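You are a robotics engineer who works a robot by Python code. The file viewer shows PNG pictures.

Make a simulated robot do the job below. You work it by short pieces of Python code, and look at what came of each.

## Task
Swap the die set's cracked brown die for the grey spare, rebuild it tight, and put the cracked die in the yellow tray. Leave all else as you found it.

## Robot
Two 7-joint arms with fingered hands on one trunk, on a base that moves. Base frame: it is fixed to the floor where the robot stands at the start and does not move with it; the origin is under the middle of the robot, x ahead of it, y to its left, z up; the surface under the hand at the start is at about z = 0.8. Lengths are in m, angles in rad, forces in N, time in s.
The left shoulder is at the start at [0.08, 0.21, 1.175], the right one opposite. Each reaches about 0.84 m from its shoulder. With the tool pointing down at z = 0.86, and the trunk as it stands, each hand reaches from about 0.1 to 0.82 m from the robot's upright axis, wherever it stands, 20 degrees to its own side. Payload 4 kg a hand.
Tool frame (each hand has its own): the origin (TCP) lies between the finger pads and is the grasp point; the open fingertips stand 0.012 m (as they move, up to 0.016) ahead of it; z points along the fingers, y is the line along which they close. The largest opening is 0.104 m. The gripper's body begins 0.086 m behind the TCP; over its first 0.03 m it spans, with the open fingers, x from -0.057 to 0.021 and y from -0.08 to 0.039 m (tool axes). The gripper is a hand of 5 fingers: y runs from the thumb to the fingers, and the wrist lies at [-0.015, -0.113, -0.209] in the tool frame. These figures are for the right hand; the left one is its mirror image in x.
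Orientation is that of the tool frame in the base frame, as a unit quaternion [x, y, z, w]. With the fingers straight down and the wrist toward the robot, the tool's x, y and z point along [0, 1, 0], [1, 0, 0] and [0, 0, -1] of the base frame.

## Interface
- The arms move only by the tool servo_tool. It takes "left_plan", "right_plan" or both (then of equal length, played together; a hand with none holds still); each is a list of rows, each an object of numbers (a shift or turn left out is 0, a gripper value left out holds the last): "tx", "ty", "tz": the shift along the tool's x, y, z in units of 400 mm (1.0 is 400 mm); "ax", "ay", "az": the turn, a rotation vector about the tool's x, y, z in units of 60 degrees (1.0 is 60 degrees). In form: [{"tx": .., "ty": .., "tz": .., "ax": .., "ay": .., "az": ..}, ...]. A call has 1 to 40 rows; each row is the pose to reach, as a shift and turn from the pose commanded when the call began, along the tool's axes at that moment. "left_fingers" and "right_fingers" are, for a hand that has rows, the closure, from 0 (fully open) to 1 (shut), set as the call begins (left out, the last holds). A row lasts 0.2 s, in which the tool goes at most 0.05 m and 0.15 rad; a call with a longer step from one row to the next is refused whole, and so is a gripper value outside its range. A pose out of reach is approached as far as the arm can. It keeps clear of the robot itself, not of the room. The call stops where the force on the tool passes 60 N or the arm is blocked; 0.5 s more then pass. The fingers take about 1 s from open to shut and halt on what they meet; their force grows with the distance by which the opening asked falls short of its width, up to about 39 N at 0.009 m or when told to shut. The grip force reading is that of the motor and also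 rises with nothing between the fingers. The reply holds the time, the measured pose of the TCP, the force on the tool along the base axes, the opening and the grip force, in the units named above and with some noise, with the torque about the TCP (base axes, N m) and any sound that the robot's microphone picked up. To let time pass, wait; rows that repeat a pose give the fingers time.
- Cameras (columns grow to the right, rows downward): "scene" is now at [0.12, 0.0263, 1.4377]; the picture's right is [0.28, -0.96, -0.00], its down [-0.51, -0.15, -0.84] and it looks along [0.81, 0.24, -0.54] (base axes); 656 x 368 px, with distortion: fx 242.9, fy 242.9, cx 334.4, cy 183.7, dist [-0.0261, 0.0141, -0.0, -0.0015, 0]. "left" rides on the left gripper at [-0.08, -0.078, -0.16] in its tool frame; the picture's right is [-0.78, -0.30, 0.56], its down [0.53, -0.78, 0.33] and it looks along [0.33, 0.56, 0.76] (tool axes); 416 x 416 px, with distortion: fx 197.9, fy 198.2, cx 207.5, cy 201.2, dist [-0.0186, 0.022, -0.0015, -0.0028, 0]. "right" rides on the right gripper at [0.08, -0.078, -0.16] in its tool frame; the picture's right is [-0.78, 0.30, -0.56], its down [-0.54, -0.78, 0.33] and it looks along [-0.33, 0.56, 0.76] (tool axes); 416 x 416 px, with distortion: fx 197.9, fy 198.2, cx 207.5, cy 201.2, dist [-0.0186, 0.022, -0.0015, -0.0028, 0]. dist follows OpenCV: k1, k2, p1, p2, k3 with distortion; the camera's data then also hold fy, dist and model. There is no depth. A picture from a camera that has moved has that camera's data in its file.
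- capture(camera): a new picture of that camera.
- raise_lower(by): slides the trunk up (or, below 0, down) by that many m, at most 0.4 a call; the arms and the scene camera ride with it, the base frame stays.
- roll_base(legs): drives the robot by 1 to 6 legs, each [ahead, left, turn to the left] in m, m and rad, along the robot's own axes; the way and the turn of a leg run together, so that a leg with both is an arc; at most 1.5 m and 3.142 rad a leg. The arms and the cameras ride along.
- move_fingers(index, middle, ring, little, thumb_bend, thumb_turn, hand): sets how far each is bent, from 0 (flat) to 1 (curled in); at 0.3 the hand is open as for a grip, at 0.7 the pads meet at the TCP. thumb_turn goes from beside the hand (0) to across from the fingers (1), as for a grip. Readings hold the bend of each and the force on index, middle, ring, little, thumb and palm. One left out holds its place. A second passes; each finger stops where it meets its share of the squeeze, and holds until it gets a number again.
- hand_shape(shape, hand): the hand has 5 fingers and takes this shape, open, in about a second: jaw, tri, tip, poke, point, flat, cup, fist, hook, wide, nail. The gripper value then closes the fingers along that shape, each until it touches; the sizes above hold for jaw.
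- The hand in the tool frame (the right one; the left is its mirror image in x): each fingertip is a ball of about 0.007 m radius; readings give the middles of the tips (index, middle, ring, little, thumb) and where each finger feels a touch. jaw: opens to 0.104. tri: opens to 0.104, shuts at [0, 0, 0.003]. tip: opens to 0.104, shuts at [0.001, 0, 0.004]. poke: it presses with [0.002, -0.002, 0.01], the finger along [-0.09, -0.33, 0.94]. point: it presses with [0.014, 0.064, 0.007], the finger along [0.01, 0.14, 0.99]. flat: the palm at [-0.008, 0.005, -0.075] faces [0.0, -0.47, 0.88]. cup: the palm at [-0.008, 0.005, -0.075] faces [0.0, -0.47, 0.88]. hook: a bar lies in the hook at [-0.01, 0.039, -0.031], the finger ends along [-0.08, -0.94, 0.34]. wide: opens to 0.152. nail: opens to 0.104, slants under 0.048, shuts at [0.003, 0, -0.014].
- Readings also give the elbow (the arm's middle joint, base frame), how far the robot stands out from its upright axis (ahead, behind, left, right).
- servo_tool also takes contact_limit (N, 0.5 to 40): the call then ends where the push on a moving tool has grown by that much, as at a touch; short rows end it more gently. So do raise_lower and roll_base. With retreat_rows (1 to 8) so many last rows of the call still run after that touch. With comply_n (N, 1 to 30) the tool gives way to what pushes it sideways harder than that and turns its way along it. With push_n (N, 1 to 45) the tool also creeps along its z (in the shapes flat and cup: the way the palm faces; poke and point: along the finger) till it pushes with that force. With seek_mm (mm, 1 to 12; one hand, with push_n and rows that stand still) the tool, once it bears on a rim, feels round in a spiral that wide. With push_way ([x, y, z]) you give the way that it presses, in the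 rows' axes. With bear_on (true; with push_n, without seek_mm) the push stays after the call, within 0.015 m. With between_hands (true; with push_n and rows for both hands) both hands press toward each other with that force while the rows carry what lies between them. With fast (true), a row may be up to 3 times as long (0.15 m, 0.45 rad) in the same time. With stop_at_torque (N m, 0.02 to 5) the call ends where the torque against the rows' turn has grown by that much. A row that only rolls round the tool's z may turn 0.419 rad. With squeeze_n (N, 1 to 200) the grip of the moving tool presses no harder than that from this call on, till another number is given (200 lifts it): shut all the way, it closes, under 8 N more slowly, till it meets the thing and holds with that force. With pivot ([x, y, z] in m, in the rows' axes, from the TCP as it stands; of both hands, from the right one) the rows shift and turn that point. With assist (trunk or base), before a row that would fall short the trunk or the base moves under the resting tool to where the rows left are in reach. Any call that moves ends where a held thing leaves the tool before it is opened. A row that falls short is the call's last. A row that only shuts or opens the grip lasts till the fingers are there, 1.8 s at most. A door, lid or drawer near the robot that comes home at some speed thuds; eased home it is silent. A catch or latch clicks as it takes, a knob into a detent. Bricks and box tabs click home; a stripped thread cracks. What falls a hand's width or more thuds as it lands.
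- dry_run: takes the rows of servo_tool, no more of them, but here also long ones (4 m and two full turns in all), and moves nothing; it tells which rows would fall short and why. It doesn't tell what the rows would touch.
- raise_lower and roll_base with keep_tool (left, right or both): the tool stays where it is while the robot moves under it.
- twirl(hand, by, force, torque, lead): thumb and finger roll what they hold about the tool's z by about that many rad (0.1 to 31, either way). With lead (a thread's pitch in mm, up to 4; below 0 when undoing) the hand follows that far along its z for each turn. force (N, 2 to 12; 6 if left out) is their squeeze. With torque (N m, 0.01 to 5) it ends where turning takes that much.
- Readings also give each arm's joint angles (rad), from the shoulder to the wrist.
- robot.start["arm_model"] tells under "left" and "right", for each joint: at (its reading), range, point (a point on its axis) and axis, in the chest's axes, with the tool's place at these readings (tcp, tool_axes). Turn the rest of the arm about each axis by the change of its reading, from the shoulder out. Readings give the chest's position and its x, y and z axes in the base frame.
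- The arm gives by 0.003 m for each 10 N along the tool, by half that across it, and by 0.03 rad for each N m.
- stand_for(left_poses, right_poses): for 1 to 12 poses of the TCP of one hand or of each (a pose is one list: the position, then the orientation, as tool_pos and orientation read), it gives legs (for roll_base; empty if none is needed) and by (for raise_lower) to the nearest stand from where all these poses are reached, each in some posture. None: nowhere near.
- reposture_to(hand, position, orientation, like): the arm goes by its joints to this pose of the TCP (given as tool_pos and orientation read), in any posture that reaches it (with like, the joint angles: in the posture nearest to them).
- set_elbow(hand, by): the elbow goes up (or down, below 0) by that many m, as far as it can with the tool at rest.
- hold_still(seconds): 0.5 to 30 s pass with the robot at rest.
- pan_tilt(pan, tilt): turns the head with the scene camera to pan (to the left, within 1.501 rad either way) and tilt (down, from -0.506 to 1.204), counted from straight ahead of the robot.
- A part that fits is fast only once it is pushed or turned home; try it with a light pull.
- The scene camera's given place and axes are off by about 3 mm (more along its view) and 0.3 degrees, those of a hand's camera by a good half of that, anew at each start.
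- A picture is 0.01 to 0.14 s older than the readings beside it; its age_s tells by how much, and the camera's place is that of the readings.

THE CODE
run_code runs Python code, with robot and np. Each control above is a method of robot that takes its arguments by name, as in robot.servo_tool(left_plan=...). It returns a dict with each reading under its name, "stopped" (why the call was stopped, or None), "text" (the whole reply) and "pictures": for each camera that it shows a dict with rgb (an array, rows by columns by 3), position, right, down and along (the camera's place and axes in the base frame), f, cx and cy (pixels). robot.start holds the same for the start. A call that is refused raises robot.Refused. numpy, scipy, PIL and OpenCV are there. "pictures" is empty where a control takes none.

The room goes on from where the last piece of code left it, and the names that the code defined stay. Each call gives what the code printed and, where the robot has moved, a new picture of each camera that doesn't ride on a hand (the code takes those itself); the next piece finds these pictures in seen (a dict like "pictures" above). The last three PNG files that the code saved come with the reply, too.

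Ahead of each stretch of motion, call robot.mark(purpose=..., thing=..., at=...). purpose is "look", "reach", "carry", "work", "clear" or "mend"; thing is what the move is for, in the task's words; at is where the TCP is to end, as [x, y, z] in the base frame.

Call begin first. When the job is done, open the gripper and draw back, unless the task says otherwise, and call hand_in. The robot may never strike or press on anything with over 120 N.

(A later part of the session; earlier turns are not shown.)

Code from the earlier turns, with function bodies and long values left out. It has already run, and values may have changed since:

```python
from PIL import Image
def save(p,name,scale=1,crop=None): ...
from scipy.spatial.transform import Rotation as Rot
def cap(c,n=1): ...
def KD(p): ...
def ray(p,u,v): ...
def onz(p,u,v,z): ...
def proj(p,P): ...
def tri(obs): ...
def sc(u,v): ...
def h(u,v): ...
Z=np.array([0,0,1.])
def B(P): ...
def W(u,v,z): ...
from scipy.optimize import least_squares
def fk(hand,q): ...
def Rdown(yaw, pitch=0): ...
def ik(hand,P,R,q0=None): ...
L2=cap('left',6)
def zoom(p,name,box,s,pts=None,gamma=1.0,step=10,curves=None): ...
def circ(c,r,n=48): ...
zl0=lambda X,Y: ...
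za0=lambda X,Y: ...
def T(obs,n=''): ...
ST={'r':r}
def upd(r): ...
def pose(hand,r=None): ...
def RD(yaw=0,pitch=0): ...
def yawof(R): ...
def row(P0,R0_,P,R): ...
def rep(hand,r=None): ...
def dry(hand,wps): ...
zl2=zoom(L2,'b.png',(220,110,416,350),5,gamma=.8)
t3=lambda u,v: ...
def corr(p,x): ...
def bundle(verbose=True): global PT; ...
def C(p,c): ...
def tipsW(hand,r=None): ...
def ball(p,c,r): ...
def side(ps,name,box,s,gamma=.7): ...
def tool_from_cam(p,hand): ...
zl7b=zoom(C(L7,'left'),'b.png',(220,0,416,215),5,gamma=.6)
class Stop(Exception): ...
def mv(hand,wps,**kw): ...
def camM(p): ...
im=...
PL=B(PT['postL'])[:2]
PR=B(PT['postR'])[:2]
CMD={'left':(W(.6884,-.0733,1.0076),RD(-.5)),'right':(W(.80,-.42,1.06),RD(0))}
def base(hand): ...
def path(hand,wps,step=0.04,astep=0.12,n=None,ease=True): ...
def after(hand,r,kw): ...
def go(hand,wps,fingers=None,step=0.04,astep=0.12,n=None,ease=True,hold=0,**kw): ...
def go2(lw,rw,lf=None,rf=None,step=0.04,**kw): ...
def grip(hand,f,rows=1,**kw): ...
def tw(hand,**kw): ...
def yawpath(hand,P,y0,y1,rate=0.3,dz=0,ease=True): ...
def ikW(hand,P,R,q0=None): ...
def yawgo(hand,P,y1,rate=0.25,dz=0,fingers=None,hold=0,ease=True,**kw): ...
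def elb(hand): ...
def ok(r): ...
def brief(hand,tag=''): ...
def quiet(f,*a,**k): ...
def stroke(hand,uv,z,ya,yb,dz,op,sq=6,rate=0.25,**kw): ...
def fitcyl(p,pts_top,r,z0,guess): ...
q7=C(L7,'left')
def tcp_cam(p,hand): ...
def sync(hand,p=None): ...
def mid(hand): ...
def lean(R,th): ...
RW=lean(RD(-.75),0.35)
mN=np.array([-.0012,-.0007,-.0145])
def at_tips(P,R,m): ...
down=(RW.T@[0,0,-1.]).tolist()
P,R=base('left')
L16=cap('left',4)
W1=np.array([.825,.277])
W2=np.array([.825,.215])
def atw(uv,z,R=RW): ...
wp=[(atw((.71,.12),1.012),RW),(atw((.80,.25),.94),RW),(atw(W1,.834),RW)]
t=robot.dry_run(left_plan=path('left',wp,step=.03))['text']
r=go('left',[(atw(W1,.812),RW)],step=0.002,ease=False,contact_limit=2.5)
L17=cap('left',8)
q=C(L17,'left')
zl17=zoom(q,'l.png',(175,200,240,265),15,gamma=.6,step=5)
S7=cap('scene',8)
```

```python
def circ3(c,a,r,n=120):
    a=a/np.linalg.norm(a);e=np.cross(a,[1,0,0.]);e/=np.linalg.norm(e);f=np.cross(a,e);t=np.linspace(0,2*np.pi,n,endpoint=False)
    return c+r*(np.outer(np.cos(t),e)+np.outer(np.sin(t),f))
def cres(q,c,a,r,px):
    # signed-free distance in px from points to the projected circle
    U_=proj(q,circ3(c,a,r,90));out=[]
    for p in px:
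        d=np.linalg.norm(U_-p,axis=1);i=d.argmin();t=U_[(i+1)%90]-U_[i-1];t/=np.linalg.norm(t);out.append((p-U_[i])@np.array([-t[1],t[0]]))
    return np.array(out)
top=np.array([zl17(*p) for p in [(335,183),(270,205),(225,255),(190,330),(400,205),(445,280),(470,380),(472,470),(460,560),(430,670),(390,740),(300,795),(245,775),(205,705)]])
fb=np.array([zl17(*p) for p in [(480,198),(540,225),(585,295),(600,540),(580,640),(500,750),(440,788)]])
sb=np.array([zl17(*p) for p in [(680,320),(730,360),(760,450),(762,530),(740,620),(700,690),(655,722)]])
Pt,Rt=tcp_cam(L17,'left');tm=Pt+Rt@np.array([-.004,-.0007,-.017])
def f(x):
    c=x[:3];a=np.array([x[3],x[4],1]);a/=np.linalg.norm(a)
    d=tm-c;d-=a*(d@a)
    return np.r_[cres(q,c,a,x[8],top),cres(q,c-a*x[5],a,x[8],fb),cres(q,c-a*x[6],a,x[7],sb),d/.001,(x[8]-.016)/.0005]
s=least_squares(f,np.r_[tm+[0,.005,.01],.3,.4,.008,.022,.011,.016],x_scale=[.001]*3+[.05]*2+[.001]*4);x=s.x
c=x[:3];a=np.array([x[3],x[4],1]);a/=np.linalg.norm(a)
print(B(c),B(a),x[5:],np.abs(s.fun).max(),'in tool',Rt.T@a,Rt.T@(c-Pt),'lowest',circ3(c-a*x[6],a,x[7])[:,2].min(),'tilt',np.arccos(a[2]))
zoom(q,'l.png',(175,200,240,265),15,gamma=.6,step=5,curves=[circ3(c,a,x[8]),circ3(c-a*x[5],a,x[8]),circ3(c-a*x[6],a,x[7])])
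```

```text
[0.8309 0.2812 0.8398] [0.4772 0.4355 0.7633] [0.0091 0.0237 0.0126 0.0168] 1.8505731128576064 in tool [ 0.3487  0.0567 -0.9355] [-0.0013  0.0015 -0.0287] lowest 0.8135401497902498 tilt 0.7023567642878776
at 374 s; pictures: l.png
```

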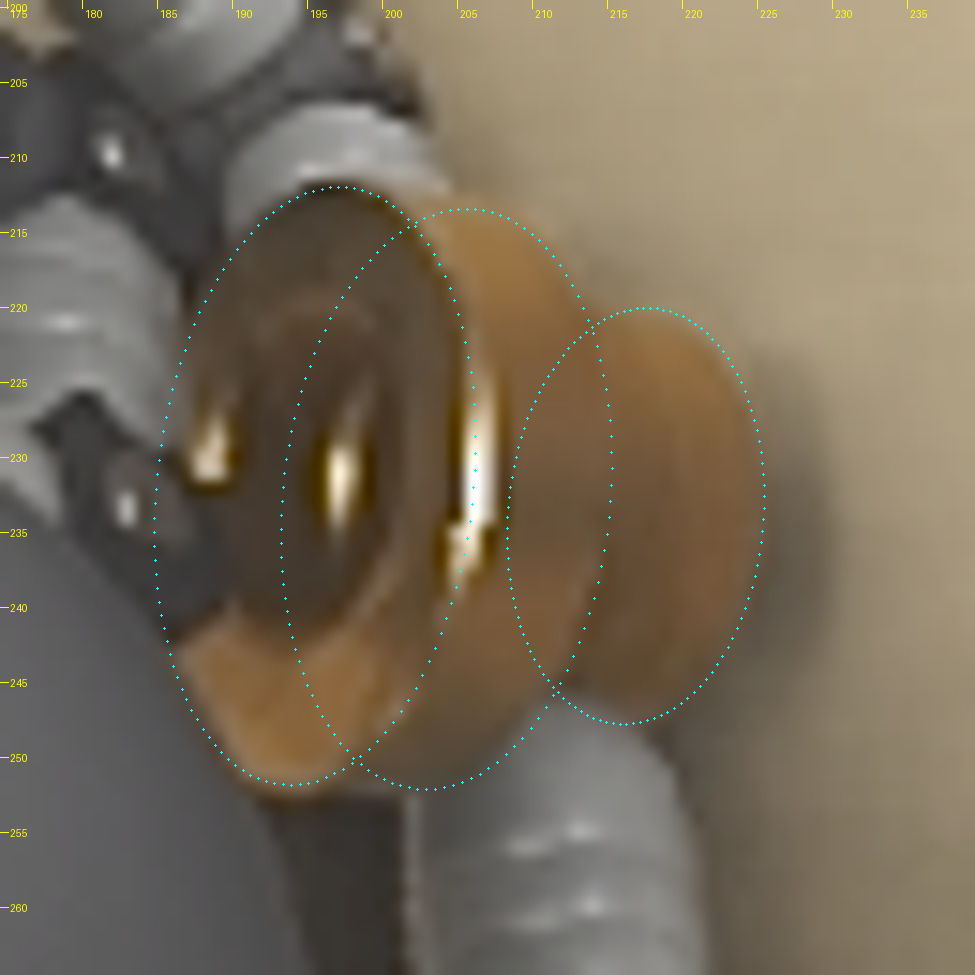

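```python
aT=Rt.T@a;botT=Rt.T@(c-a*x[6]-Pt)
def align(a,b=Z):
    v=np.cross(a,b);return Rot.from_rotvec(v/np.linalg.norm(v)*np.arctan2(np.linalg.norm(v),a@b)).as_matrix()
Rn=align(a)@Rt;Rh=Rot.from_rotvec(Rot.from_matrix(align(a)).as_rotvec()/2).as_matrix()@Rt
sync('left',L17)
robot.mark(purpose='mend',thing='left bush: stand it upright on the board',at=(W(*W1,.813)-Rn@botT).tolist())
wp=[(W(.822,.273,.823)-Rh@botT,Rh),(W(*W1,.8185)-Rn@botT,Rn)]
t=robot.dry_run(left_plan=path('left',wp,astep=.1))['text'];print(t);assert t.startswith('every')
mv('left',wp,astep=.1);elb('left')
L18=cap('left',4);q=C(L18,'left');P,R=tcp_cam(L18,'left');c=P+R@botT+R@aT*x[6];a=R@aT
zl18=zoom(q,'l.png',(175,200,240,265),12,gamma=.6,step=5,curves=[circ3(c,a,x[8]),circ3(c-a*x[5],a,x[8]),circ3(c-a*x[6],a,x[7])])
```

```text
every row is in reach
left fingertips at the last pose, as now bent (base frame): [[0.756, 0.448, 0.828], [0.736, 0.456, 0.872], [0.74, 0.468, 0.884], [0.743, 0.477, 0.892], [0.726, 0.466, 0.828]]
t=376.8 left B[0.8319 0.2824 0.8162] yaw -0.772 zax [ 0.277  0.208 -0.938] F[ 0.6  0.9 -2.2] M[-0.   -0.01  0.01] w 0.0186 g 4.8 ff [5.6, 0.1, 0.0, 0.0, 5.4, 0.0] stop=None
   > left joints allow a turn about the tool's z of: [1.571, -1.222]
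elbow [0.4362 0.1811 1.0068] [-0.129, 0.508, 0.707, 1.129, 0.333, -1.065, -1.56]
at 377 s; pictures: scene, l.png
```

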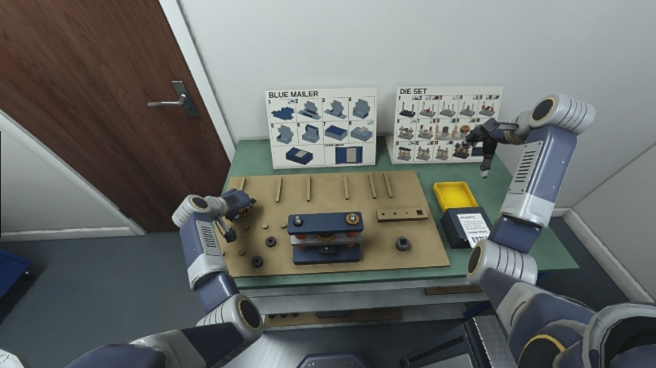

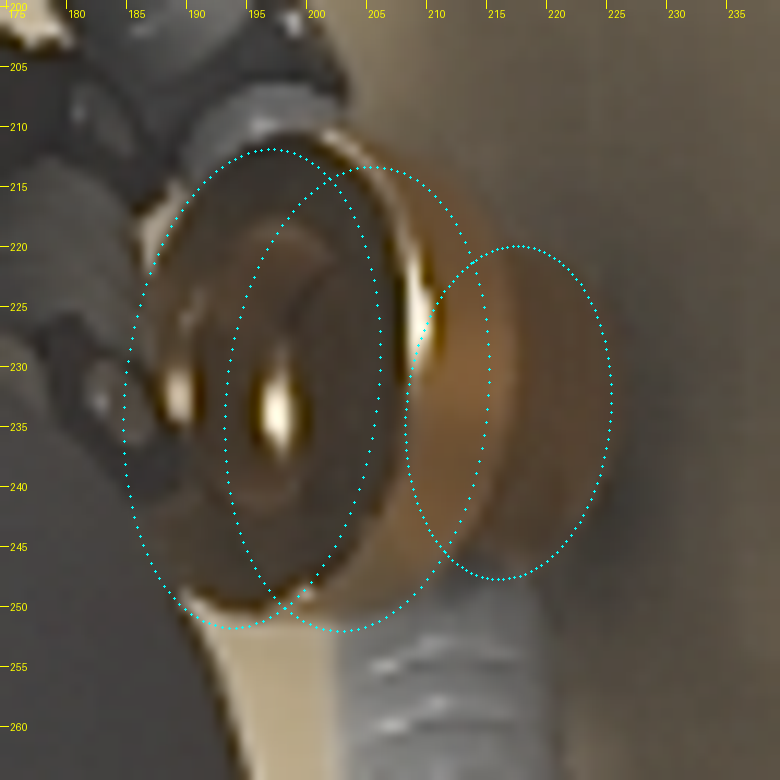

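```python
P,R=base('left')
r=go('left',[(P-[0,0,.0055],R)],step=0.0015,ease=False,contact_limit=2.5)
L18=cap('left',4);q=C(L18,'left');zl18=zoom(q,'a.png',(175,200,240,265),8,gamma=.6,step=5)
robot.mark(purpose='clear',thing='left bush on the board',at=(P+[0,0,.06]).tolist())
ok(grip('left',0.55,squeeze_n=5))
P,R=base('left')
mv('left',[(P+[0,0,.03],R),(at_tips(W(.81,.25,.90),RD(-.75),mN),RD(-.75))],step=.025)
L19=cap('left',4);q=C(L19,'left');zl19=zoom(q,'l.png',(150,170,330,350),5,gamma=.6)
```

```text
t=378.6 left B[0.8324 0.2818 0.8096] yaw -0.770 zax [ 0.275  0.208 -0.939] F[-0.3 -0.7 -1.1] M[ 0.02 -0.01  0.03] w 0.0188 g 5.2 ff [5.5, 0.1, 0.1, 0.0, 5.4, 0.0] stop=None
   > left joints allow a turn about the tool's z of: [1.571, -1.222]
t=380.3 left B[0.8318 0.2828 0.81  ] yaw -0.770 zax [ 0.275  0.208 -0.939] F[0.6 1.5 1.5] M[-0.03 -0.02  0.01] w 0.0479 g 0.0 ff [0.0, 1.6, 0.0, 0.0, 0.0, 0.0] stop=None
   > left joints allow a turn about the tool's z of: [1.571, -1.222]
t=382.6 left B[0.8107 0.2453 0.885 ] yaw -0.758 zax [-0.005 -0.006 -1.   ] F[-1.2  0.5 -0.7] M[-0.   -0.02  0.02] w 0.0479 g 0.0 ff [0.0, 0.0, 0.1, 0.0, 0.0, 0.0] stop=None
   > left joints allow a turn about the tool's z of: [1.047, -2.967]
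at 383 s; pictures: scene, a.png, l.png
```

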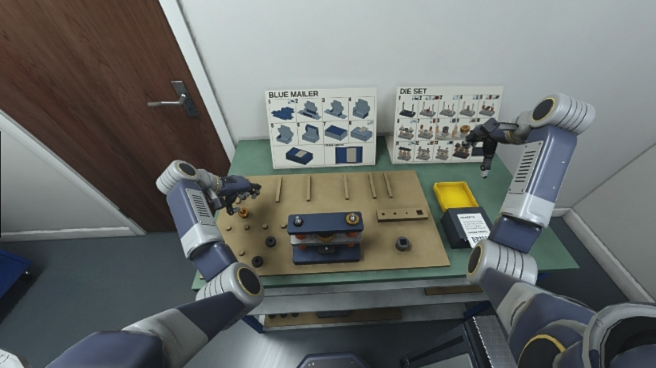

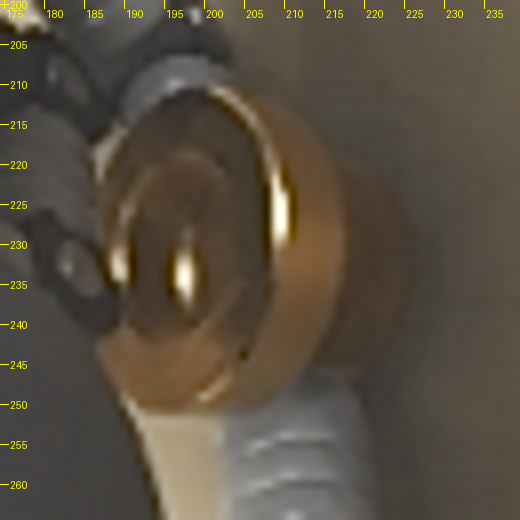

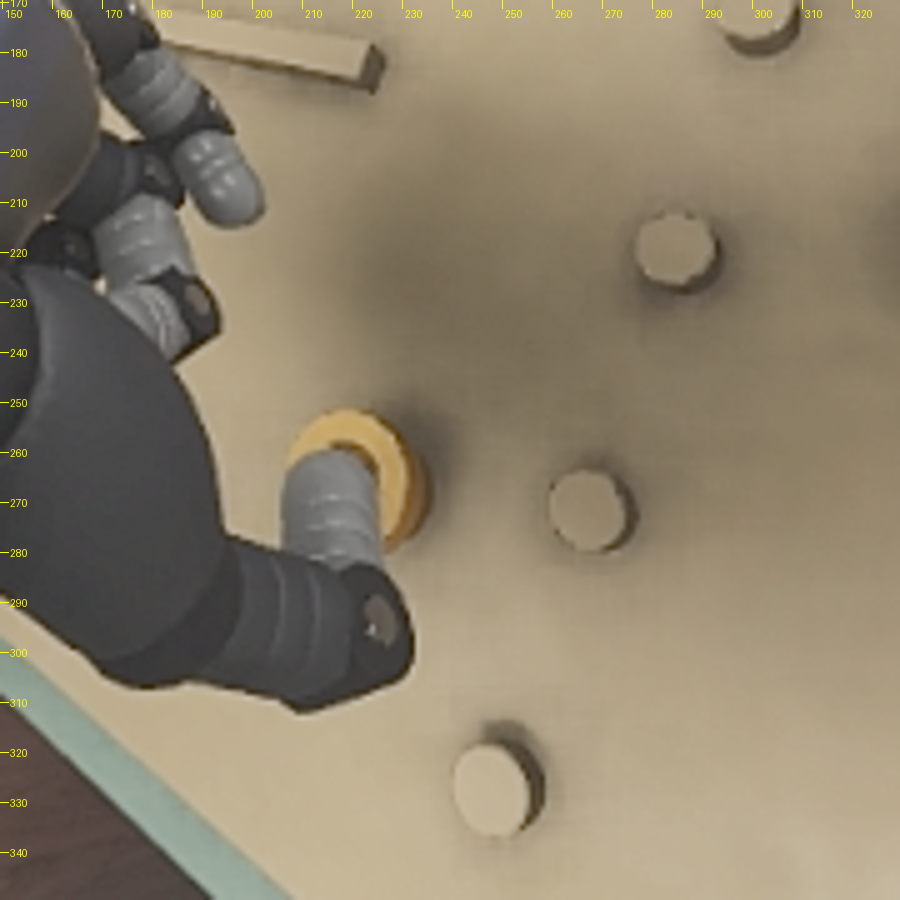

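```python
robot.mark(purpose='reach',thing='right bush',at=atw(PR,.968).tolist())
sync('left',L19)
wp=[(atw((.76,.15),1.0,lean(RD(-.75),.15)),lean(RD(-.75),.15)),(atw((.70,.0),1.04),RW),(atw(PR-[.0015,0],1.005),RW)]
t=robot.dry_run(left_plan=path('left',wp))['text'];print(t);assert t.startswith('every')
mv('left',wp,hold=1);elb('left')
L20=cap('left',4);q=C(L20,'left');print(B(tcp_cam(L20,'left')[0]),B(CMD['left'][0]))
zl20=zoom(q,'l.png',(170,190,270,290),10,gamma=.6,curves=[circ(W(*PR,.969),.0165),circ(W(*PR,.987),.004)])
save(L20,'a.png',2)
```

```text
every row is in reach
left fingertips at the last pose, as now bent (base frame): [[0.713, 0.069, 1.004], [0.695, 0.103, 1.032], [0.7, 0.121, 1.034], [0.705, 0.132, 1.037], [0.659, 0.1, 1.004]]
t=386.3 left B[ 0.6853 -0.074   0.9889] yaw -0.751 zax [-0.229 -0.249 -0.941] F[-0.2  0.  -0.1] M[0.   0.02 0.02] w 0.0479 g 0.2 ff [0.0, 0.0, 0.1, 0.1, 0.0, 0.0] stop=None
   > left joints allow a turn about the tool's z of: [2.094, -2.793]
elbow [0.4013 0.0776 1.0217] [-0.883, 0.63, 0.7, 1.595, 0.188, -1.658, -0.374]
[ 0.6858 -0.0739  0.9893] [ 0.6851 -0.0779  0.991 ]
at 386 s; pictures: scene, l.png, a.png
```

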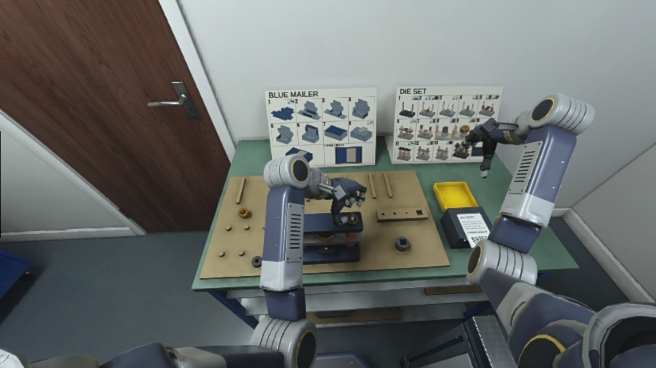

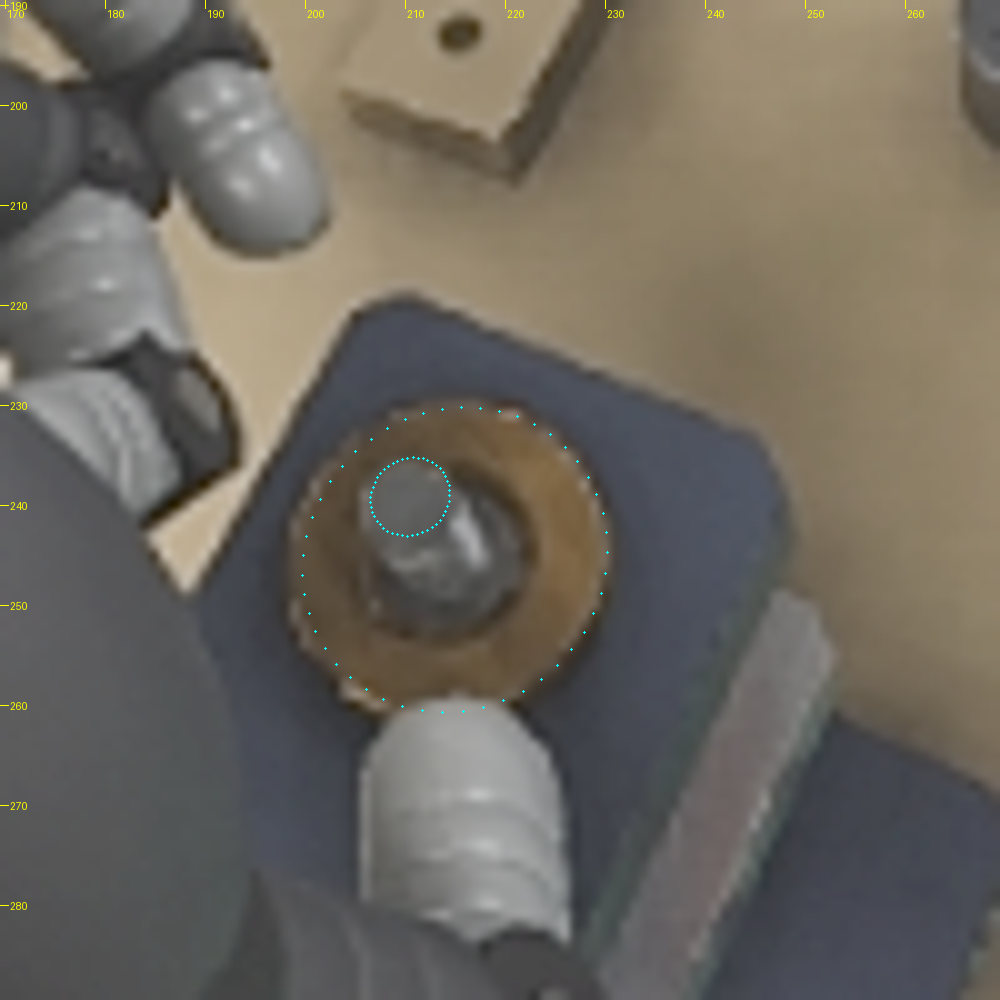

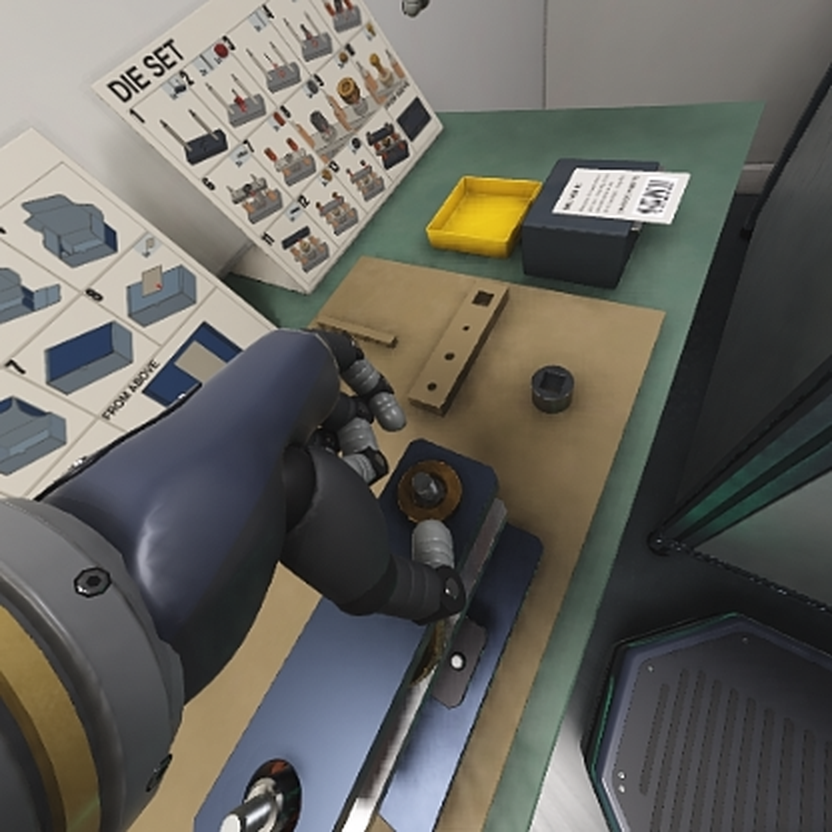

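```python
sync('left',L20)
mv('left',[(atw(PR,.9715),RW)],step=.012,hold=1)
r=upd(robot.servo_tool(left_plan=[dict(tx=0.)]*5,push_n=3,push_way=down));CMD['left']=None;brief('left');print(B(tipsW('left')[0]),B(tipsW('left')[4]));ok(r)
assert tipsW('left')[4][2]<.9695
r=upd(robot.servo_tool(left_plan=[dict(tx=0.)]*3,left_fingers=1.0,squeeze_n=5,push_n=3,push_way=down));brief('left');ok(r)
sync('left');P,R=base('left');print(B(P))
robot.mark(purpose='carry',thing='right bush to the board',at=atw(W2,.836).tolist())
mv('left',[(P+[0,0,.054],R)],step=.008,ease=False)
print(ST['r']['left_fingertips'])
L21=cap('left',4);q=C(L21,'left')
zl21=zoom(q,'l.png',(160,185,260,285),9,gamma=.6)
im=Image.fromarray(L20['rgb']).crop((40,0,230,150)).resize((1330,1050),Image.LANCZOS).rotate(-42,expand=True,resample=Image.BICUBIC).crop((300,150,1500,1300));im.save('b.png')
```

```text
t=387.3 left B[ 0.6858 -0.0793  0.959 ] yaw -0.744 zax [-0.234 -0.256 -0.938] F[0.  0.  0.7] M[-0.02  0.    0.  ] w 0.0479 g 0.1 ff [0.0, 0.0, 0.1, 0.0, 0.0, 0.0] stop=None
   > left joints allow a turn about the tool's z of: [2.094, -2.793]
 t=388.6 B[ 0.6855 -0.0792  0.9547] yaw -0.74 F[0.4 0.6 3.3] M[ 0.05  0.05 -0.02] w 0.0479 ff [0.1, 0.0, 0.1, 0.1, 2.9, 0.1] el [0.39 0.09 1.01] None []
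[ 0.7105 -0.0967  0.9682] [ 0.6641 -0.0552  0.968 ]
 t=390.4 B[ 0.6855 -0.0792  0.9526] yaw -0.74 F[-1.3  1.5  3.9] M[0.04 0.01 0.02] w 0.0292 ff [5.9, 0.0, 0.0, 0.1, 9.6, 0.0] el [0.39 0.09 1.01] None []
[ 0.6853 -0.0787  0.9527]
t=392.1 left B[ 0.6871 -0.0787  0.9912] yaw -0.744 zax [-0.232 -0.255 -0.939] F[-0.4 -0.1  0.9] M[ 0.    0.   -0.04] w 0.0186 g 4.6 ff [0.0, 0.0, 0.0, 0.0, 0.1, 0.0] stop=stopped in row 7 (left hand): the held thing left the tool; the commanded pose is now the measured one
   > left joints allow a turn about the tool's z of: [2.094, -2.793]
   > stopped in row 7 (left hand): the held thing left the tool; the commanded pose is now the measured one
Traceback (most recent call last):
  File "code47", line 9, in <module>
    mv('left',[(P+[0,0,.054],R)],step=.008,ease=False)
    ~~^^^^^^^^^^^^^^^^^^^^^^^^^^^^^^^^^^^^^^^^^^^^^^^^
  File "code23", line 7, in mv
    if r['stopped']: raise Stop(r['stopped'])
                     ^^^^^^^^^^^^^^^^^^^^^^^^
Stop: stopped in row 7 (left hand): the held thing left the tool; the commanded pose is now the measured one
at 392 s; pictures: scene
```

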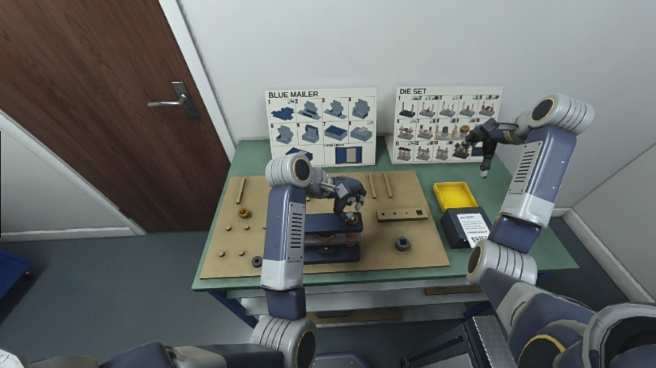

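```python
print(ST['r']['text'])
L21=cap('left',6);q=C(L21,'left')
zl21=zoom(q,'l.png',(170,190,270,290),10,gamma=.6,curves=[circ(W(*PR,.969),.0175),circ(W(*PR,.987),.004)])
im=Image.fromarray(L20['rgb']).crop((40,0,230,150)).resize((1330,1050),Image.LANCZOS).rotate(-42,expand=True,resample=Image.BICUBIC).crop((300,150,1500,1300));im.save('b.png')
```

```text
time_s: 392.1
left_tool_pos: [0.6872, 0.078, 0.9912]
left_orientation: [0.851, 0.495, -0.151, 0.089]
left_force: [-0.4, -0.2, 0.9]
left_moment: [0.0, 0.0, -0.04]
left_gripper_width: 0.0186
left_grasp_force: 4.6
left_shape: nail
left_bend: [0.74, 0.98, 1.0, 1.0, 0.5, 1.0]
left_finger forces: [0.0, 0.0, 0.0, 0.0, 0.1, 0.0]
left_fingertips: [[-0.0039, 0.0127, -0.0147], [0.0097, -0.003, -0.0545], [0.0258, -0.0067, -0.0621], [0.0361, -0.0066, -0.0676], [-0.0024, -0.0191, -0.0147]]
left_joint angles: [-0.874, 0.634, 0.677, 1.59, 0.195, -1.649, -0.349]
left_elbow: [0.3745, 0.1661, 1.0255]
right_tool_pos: [0.8752, -0.2283, 1.0593]
right_orientation: [0.622, 0.783, 0.0, -0.003]
right_force: [0.1, -1.1, 0.4]
right_moment: [0.0, -0.02, 0.01]
right_gripper_width: 0.1037
right_grasp_force: 0.1
right_shape: jaw
right_bend: [0.3, 0.3, 0.3, 0.3, 0.3, 0.97]
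right_finger forces: [0.0, 0.0, 0.0, 0.0, 0.0, 0.0]
right_fingertips: [[0.0063, 0.0576, 0.0031], [-0.011, 0.0587, 0.0033], [-0.028, 0.0586, -0.0003], [-0.0423, 0.0575, -0.0194], [0.0002, -0.0579, 0.0023]]
right_joint angles: [0.548, 0.881, -0.03, 1.354, 0.335, -1.655, -0.403]
right_elbow: [0.5508, -0.2063, 1.0687]
left joints allow a turn about the tool's z of: [2.094, -2.793]
trunk travel left (down, up): [-0.651, 0.189]
robot x, y, heading: [0.2233, 0.0541, 0.221]
stands out: [0.654, 0.27, 0.299, 0.481]
chest position: [0.2236, 0.0524, 1.2744]
chest axes: [[0.9758, 0.2185, -0.0028], [-0.2185, 0.9758, 0.0013], [0.003, -0.0006, 1.0]]
head pan, tilt: [-0.051, 0.852]
stopped in row 7 (left hand): the held thing left the tool; the commanded pose is now the measured one
at 393 s; pictures: l.png, b.png
```

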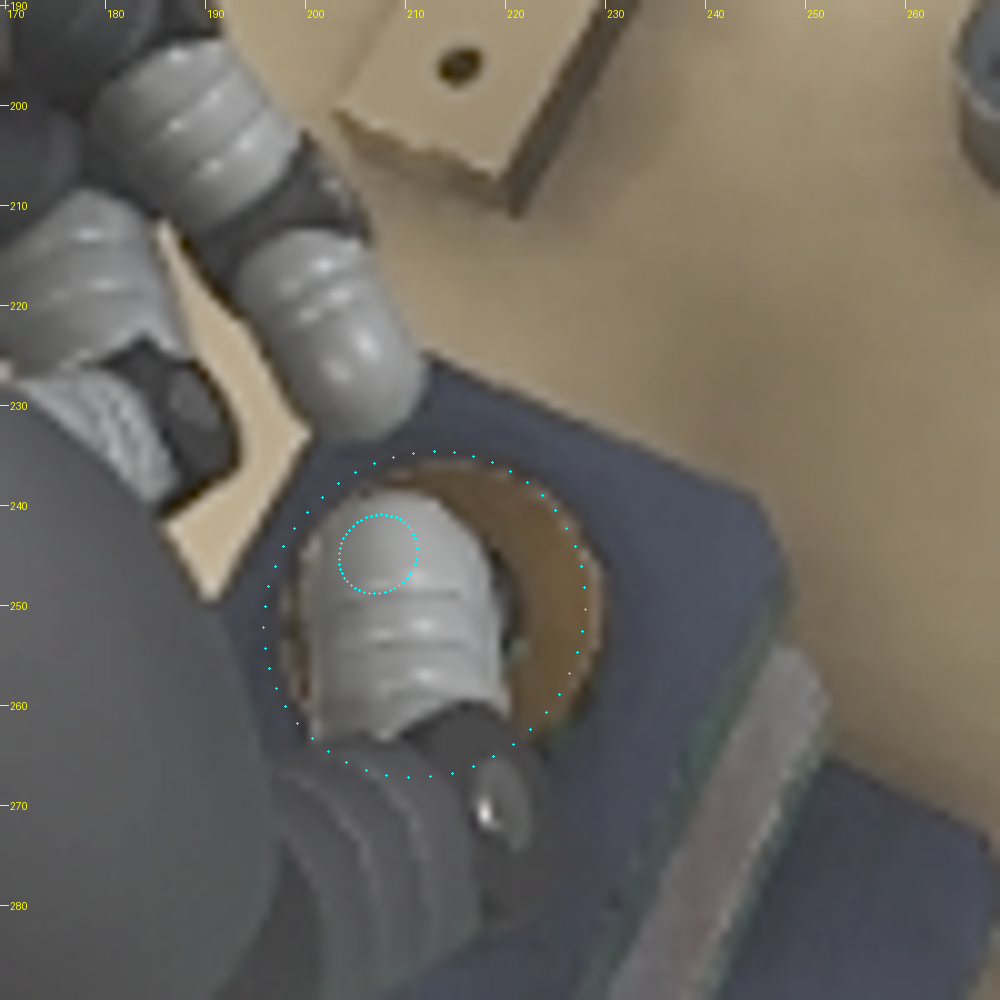

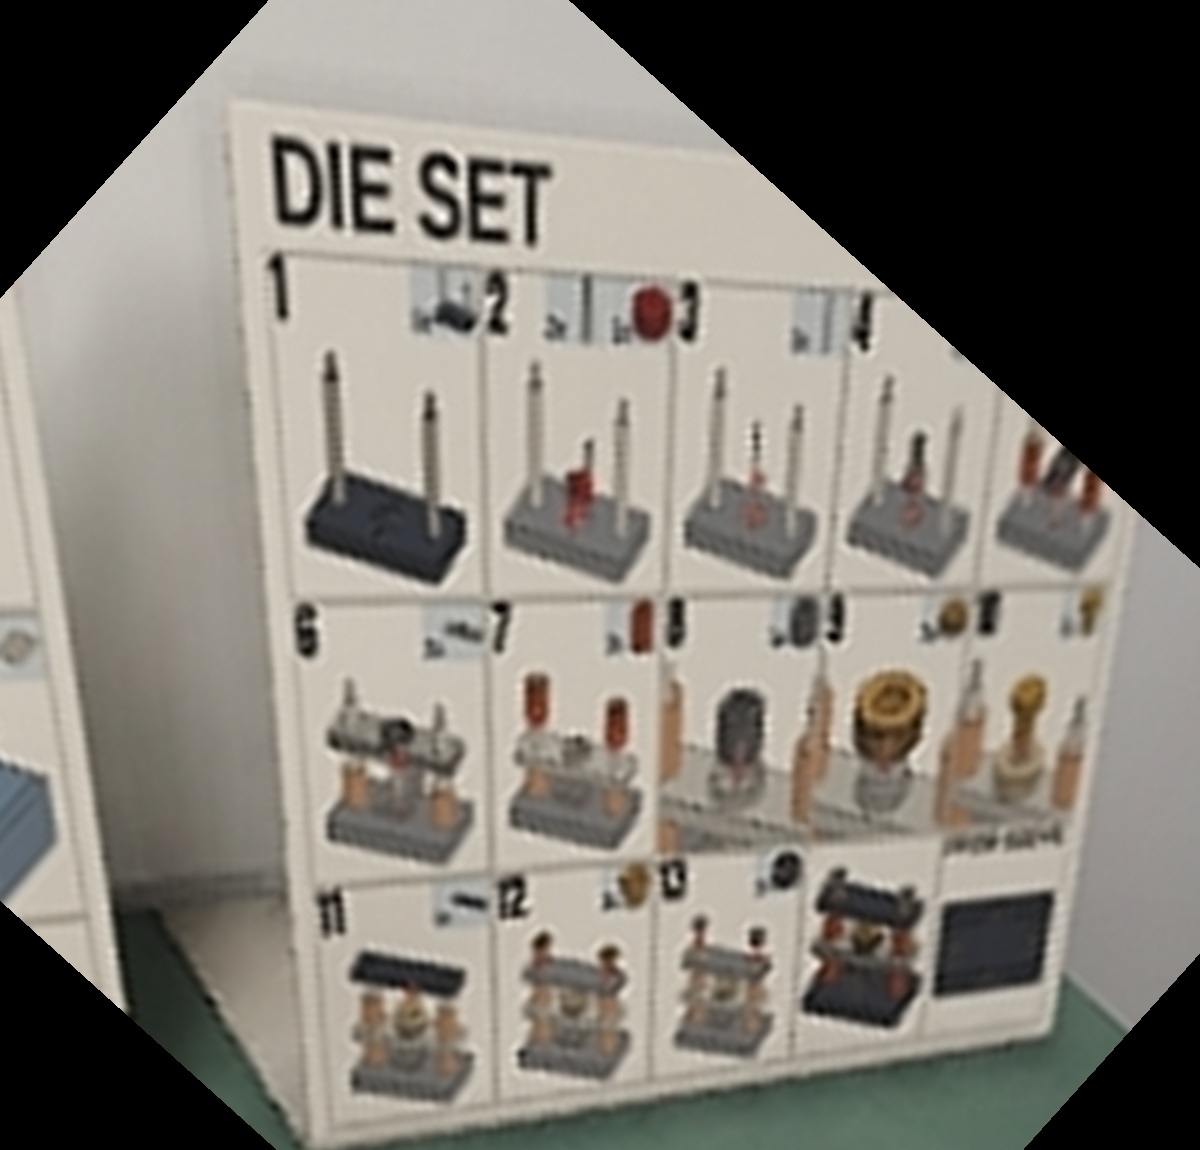

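```python
q2=C(L2,'left')
for n,uv in dict(r1f=(205,505),r1b=(120,352),r2f=(451,358),r2b=(331,206)).items(): print(n,B(onz(q2,*zl2(*uv),.821)))
PC=(PL+PR)/2;YP=-0.009
robot.mark(purpose='reach',thing='top plate',at=W(PC[0],PC[1]-.005,.955).tolist())
P,R=base('left')
upd(robot.hand_shape(shape='tri',hand='left'));print(ST['r']['left_fingertips'])
wp=[(W(.688,-.05,1.012),lean(RD(-.45),.2)),(W(PC[0],PC[1]-.005,.995),RD(YP))]
t=robot.dry_run(left_plan=path('left',wp))['text'];print(t);assert t.startswith('every')
mv('left',wp,fingers=0.25,hold=2);elb('left');print(ST['r']['left_fingertips'])
L22=cap('left',4);q=C(L22,'left');print(B(tcp_cam(L22,'left')[0]),B(CMD['left'][0]))
def rect(c,du,dv,z,n=30):
    t=np.linspace(-1,1,n)
    return np.array([W(c[0]+du*a,c[1]+dv*b,z) for a,b in [(1,x) for x in t]+[(-1,x) for x in t]+[(x,1) for x in t[::3]]+[(x,-1) for x in t[::3]]])
zl22=zoom(q,'l.png',(130,130,350,350),5,gamma=.6,curves=[rect(PC,.028,.1,.960),circ(W(*PR,.969),.0175)])
```

```text
r1f [0.8791 0.3045 0.821 ]
r1b [0.9943 0.3038 0.821 ]
r2f [0.8771 0.1641 0.821 ]
r2b [0.9941 0.1621 0.821 ]
[[-0.0073, 0.0558, 0.003], [0.0089, 0.0561, 0.0049], [0.0245, -0.0073, -0.0559], [0.0355, -0.0082, -0.0621], [-0.0017, -0.0566, 0.002]]
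every row is in reach
left fingertips at the last pose, as now bent (base frame): [[0.732, 0.15, 0.992], [0.729, 0.168, 0.991], [0.659, 0.169, 1.051], [0.657, 0.18, 1.057], [0.615, 0.134, 0.994]]
t=396.4 left B[ 0.6892 -0.0085  0.9951] yaw -0.010 zax [ 0.004 -0.002 -1.   ] F[0.3 1.  0.8] M[ 0.01 -0.02 -0.03] w 0.0764 g 0.1 ff [0.1, 0.1, 0.0, 0.0, 0.0, 0.1] stop=None
   > left joints allow a turn about the tool's z of: [3.84, -2.793]
elbow [0.3624 0.0923 1.0052] [-1.063, 0.511, 0.524, 1.803, -0.548, -1.614, 0.311]
[[-0.0091, 0.0461, 0.0031], [0.0089, 0.0461, 0.0039], [0.0249, -0.0068, -0.0548], [0.0372, -0.0076, -0.0621], [0.0004, -0.0469, 0.0026]]
[ 0.6881 -0.009   0.9948] [ 0.6893 -0.0078  0.995 ]
at 396 s; pictures: scene, l.png
```

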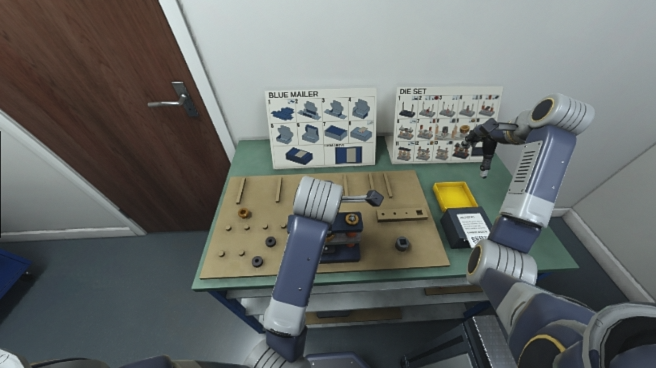

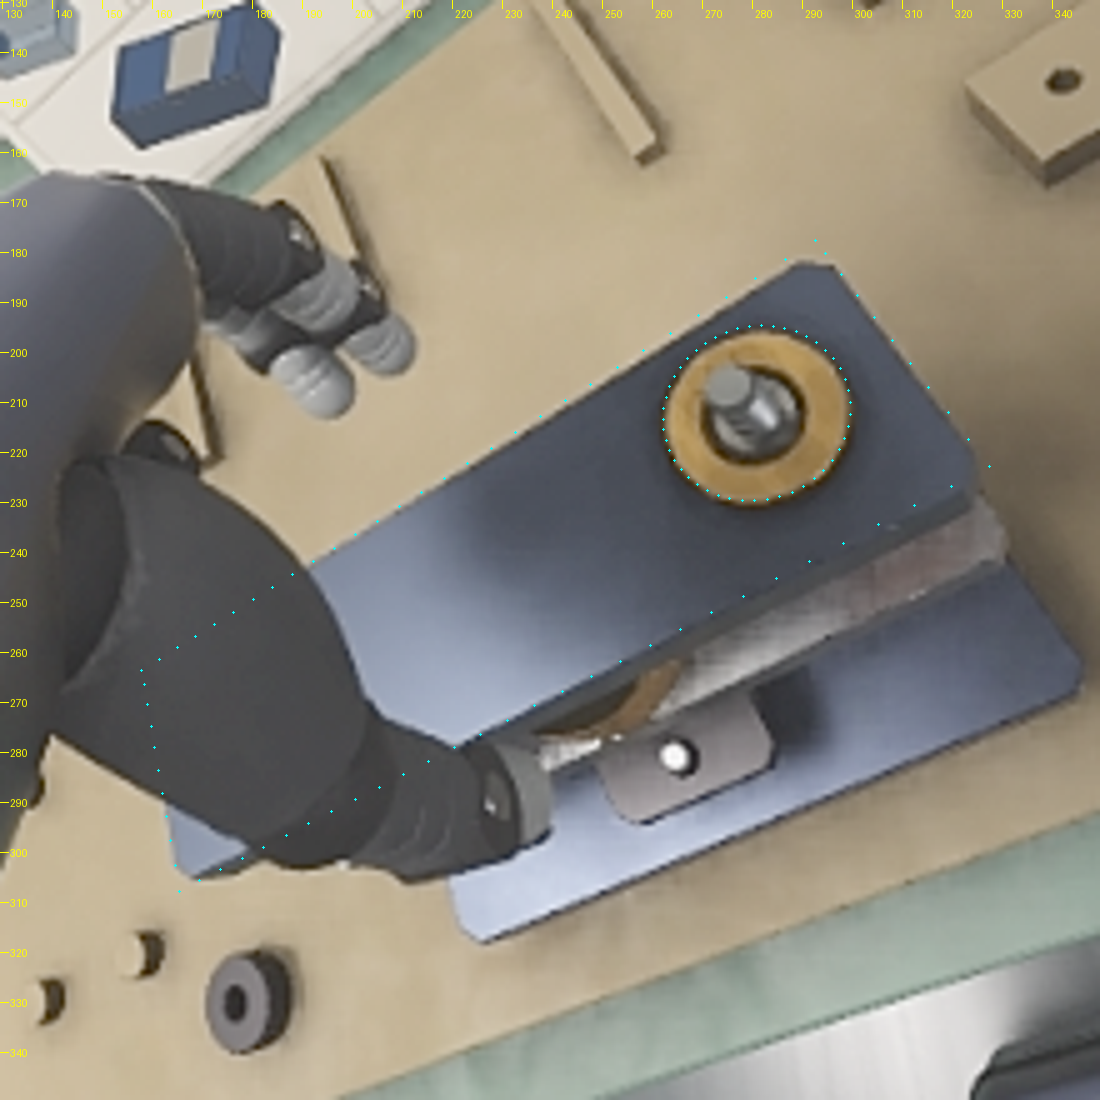

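```python
def zat(q,uv,P):
    o,d=ray(q,*uv);t=((P[:2]-o[:2])@d[:2])/(d[:2]@d[:2]);return o[2]+t*d[2]
print('plate',zat(q7,zl7b(326,318),W(.667,.0972,0)),zat(q7,zl7b(362,445),W(.667,.0972,0)),'mid',zat(q7,zl7b(445,710),W(.667,.0972,0)),zat(q7,zl7b(457,762),W(.667,.0972,0)))
GP=np.array([PC[0]+.0003,PC[1]-.005])
mv('left',[(W(*GP,.9555),RD(YP))],step=.015,hold=1)
ok(grip('left',1.0,squeeze_n=20));print(ST['r']['left_fingertips'],ST['r'].get('left_touch'))
L23=cap('left',4);PLATE_PICK=tcp_cam(L23,'left');print(B(PLATE_PICK[0]))
robot.mark(purpose='carry',thing='top plate to the rails',at=W(.92,.23,.834).tolist())
r=go('left',[(W(*GP,.9655),RD(YP))],step=.004,ease=False,hold=2,contact_limit=20)
L24=cap('left',4);q=C(L24,'left')
zoom(q,'l.png',(130,130,350,350),5,gamma=.6,curves=[rect(PC,.028,.1,.970),circ(W(*PR,.979),.0175)]);print(r['left_mean force'])
```

```text
plate 0.9592301443018327 0.9446203294250209 mid 0.8971278224792971 0.8838484742365693
t=397.7 left B[ 0.6897 -0.009   0.9537] yaw -0.012 zax [ 0.004 -0.002 -1.   ] F[ 1.   0.3 -0.1] M[ 0.01 -0.05 -0.03] w 0.0764 g 0.0 ff [0.1, 0.1, 0.1, 0.0, 0.0, 0.0] stop=None
   > left joints allow a turn about the tool's z of: [3.84, -2.793]
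t=399.2 left B[ 0.6898 -0.009   0.9539] yaw -0.010 zax [ 0.001 -0.002 -1.   ] F[-0.1 -0.2  1.2] M[0.05 0.03 0.04] w 0.05 g 20.2 ff [7.7, 7.6, 0.0, 0.0, 15.3, 0.0] stop=None
   > left joints allow a turn about the tool's z of: [3.84, -2.793]
[[-0.0089, 0.031, 0.0044], [0.0092, 0.0305, 0.0044], [0.0249, -0.0071, -0.0582], [0.0364, -0.008, -0.0638], [-0.0004, -0.0347, 0.0029]] [[-0.0093, 0.0259, 0.0036], [0.0088, 0.0261, 0.0042], None, None, [0.0003, -0.0308, 0.0028]]
[ 0.6895 -0.0086  0.9553]
t=400.5 left B[ 0.6906 -0.008   0.9663] yaw -0.010 zax [ 0.001 -0.002 -1.   ] F[  0.7  -0.3 -14.4] M[0.   0.   0.03] w 0.0459 g 19.8 ff [9.0, 8.9, 0.0, 0.1, 18.0, 0.0] stop=None
   > left joints allow a turn about the tool's z of: [3.84, -2.793]
[-0.15, 0.22, -13.31]
at 401 s; pictures: scene, l.png
```

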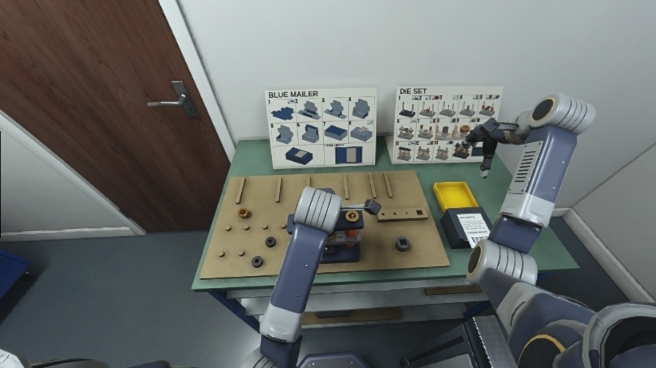

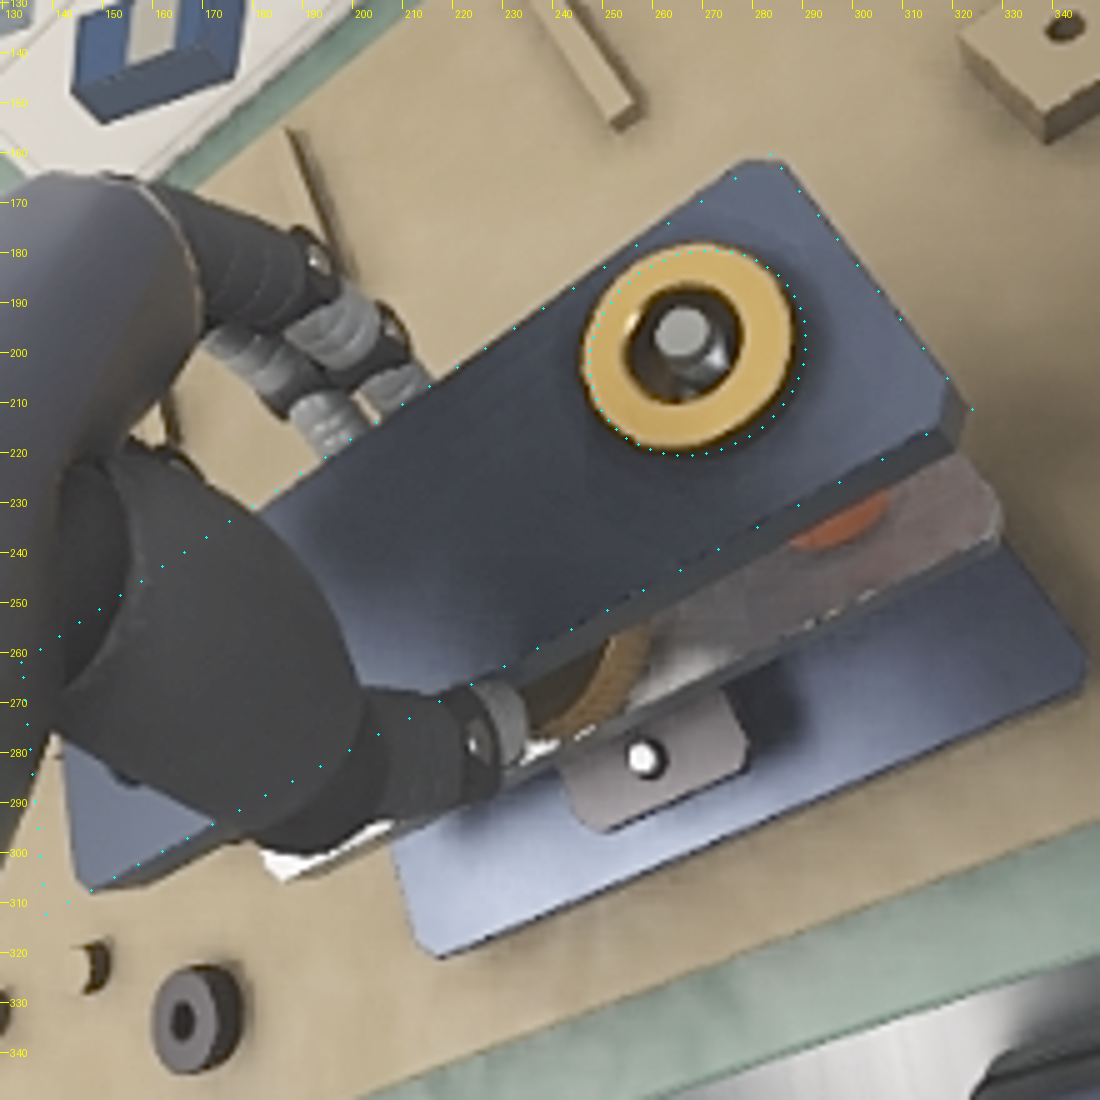

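```python
print(ST['r']['left_fingertips'],ST['r'].get('left_touch'))
r=ok(go('left',[(W(*GP,1.013),RD(YP))],step=.007,ease=False,contact_limit=8,squeeze_n=28))
print(ST['r']['left_fingertips'],ST['r'].get('left_touch'))
L25=cap('left',4);q=C(L25,'left')
zl25=zoom(q,'l.png',(130,130,350,350),5,gamma=.6,curves=[rect(PC,.028,.1,1.0175),circ(W(*PR,1.0265),.0175)])
RP=np.array([.925,.2337-.005])
wp=[(W(.74,.03,1.025),RD(YP)),(W(.88,.20,.97),RD(YP)),(W(*RP,.852),RD(YP))]
t=robot.dry_run(left_plan=path('left',wp,step=.025))['text'];print(t)
```

```text
[[-0.0089, 0.031, 0.0044], [0.0088, 0.0306, 0.0042], [0.0247, -0.0045, -0.0657], [0.0372, -0.0058, -0.0696], [-0.0001, -0.0336, 0.0036]] [[-0.0091, 0.0256, 0.0034], [0.0099, 0.0262, 0.0039], None, None, [0.0003, -0.0302, 0.0026]]
t=402.9 left B[ 0.6906 -0.0083  1.0125] yaw -0.010 zax [ 0.004 -0.002 -1.   ] F[ -0.4   1.1 -13.2] M[-0.06 -0.04  0.  ] w 0.0426 g 27.8 ff [13.4, 12.4, 0.0, 0.1, 25.8, 0.1] stop=None
   > left joints allow a turn about the tool's z of: [3.84, -2.793]
[[-0.0093, 0.0297, 0.0035], [0.0092, 0.0312, 0.0043], [0.0255, -0.0041, -0.0657], [0.0372, -0.0058, -0.0696], [-0.0001, -0.0336, 0.0036]] [[-0.008, 0.0256, 0.0047], [0.0088, 0.0261, 0.0034], None, None, [0.0004, -0.0305, 0.003]]
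every row is in reach
left fingertips at the last pose, as now bent (base frame): [[0.881, 0.428, 0.849], [0.878, 0.445, 0.849], [0.84, 0.453, 0.917], [0.836, 0.465, 0.922], [0.817, 0.422, 0.849]]
at 403 s; pictures: scene, l.png
```

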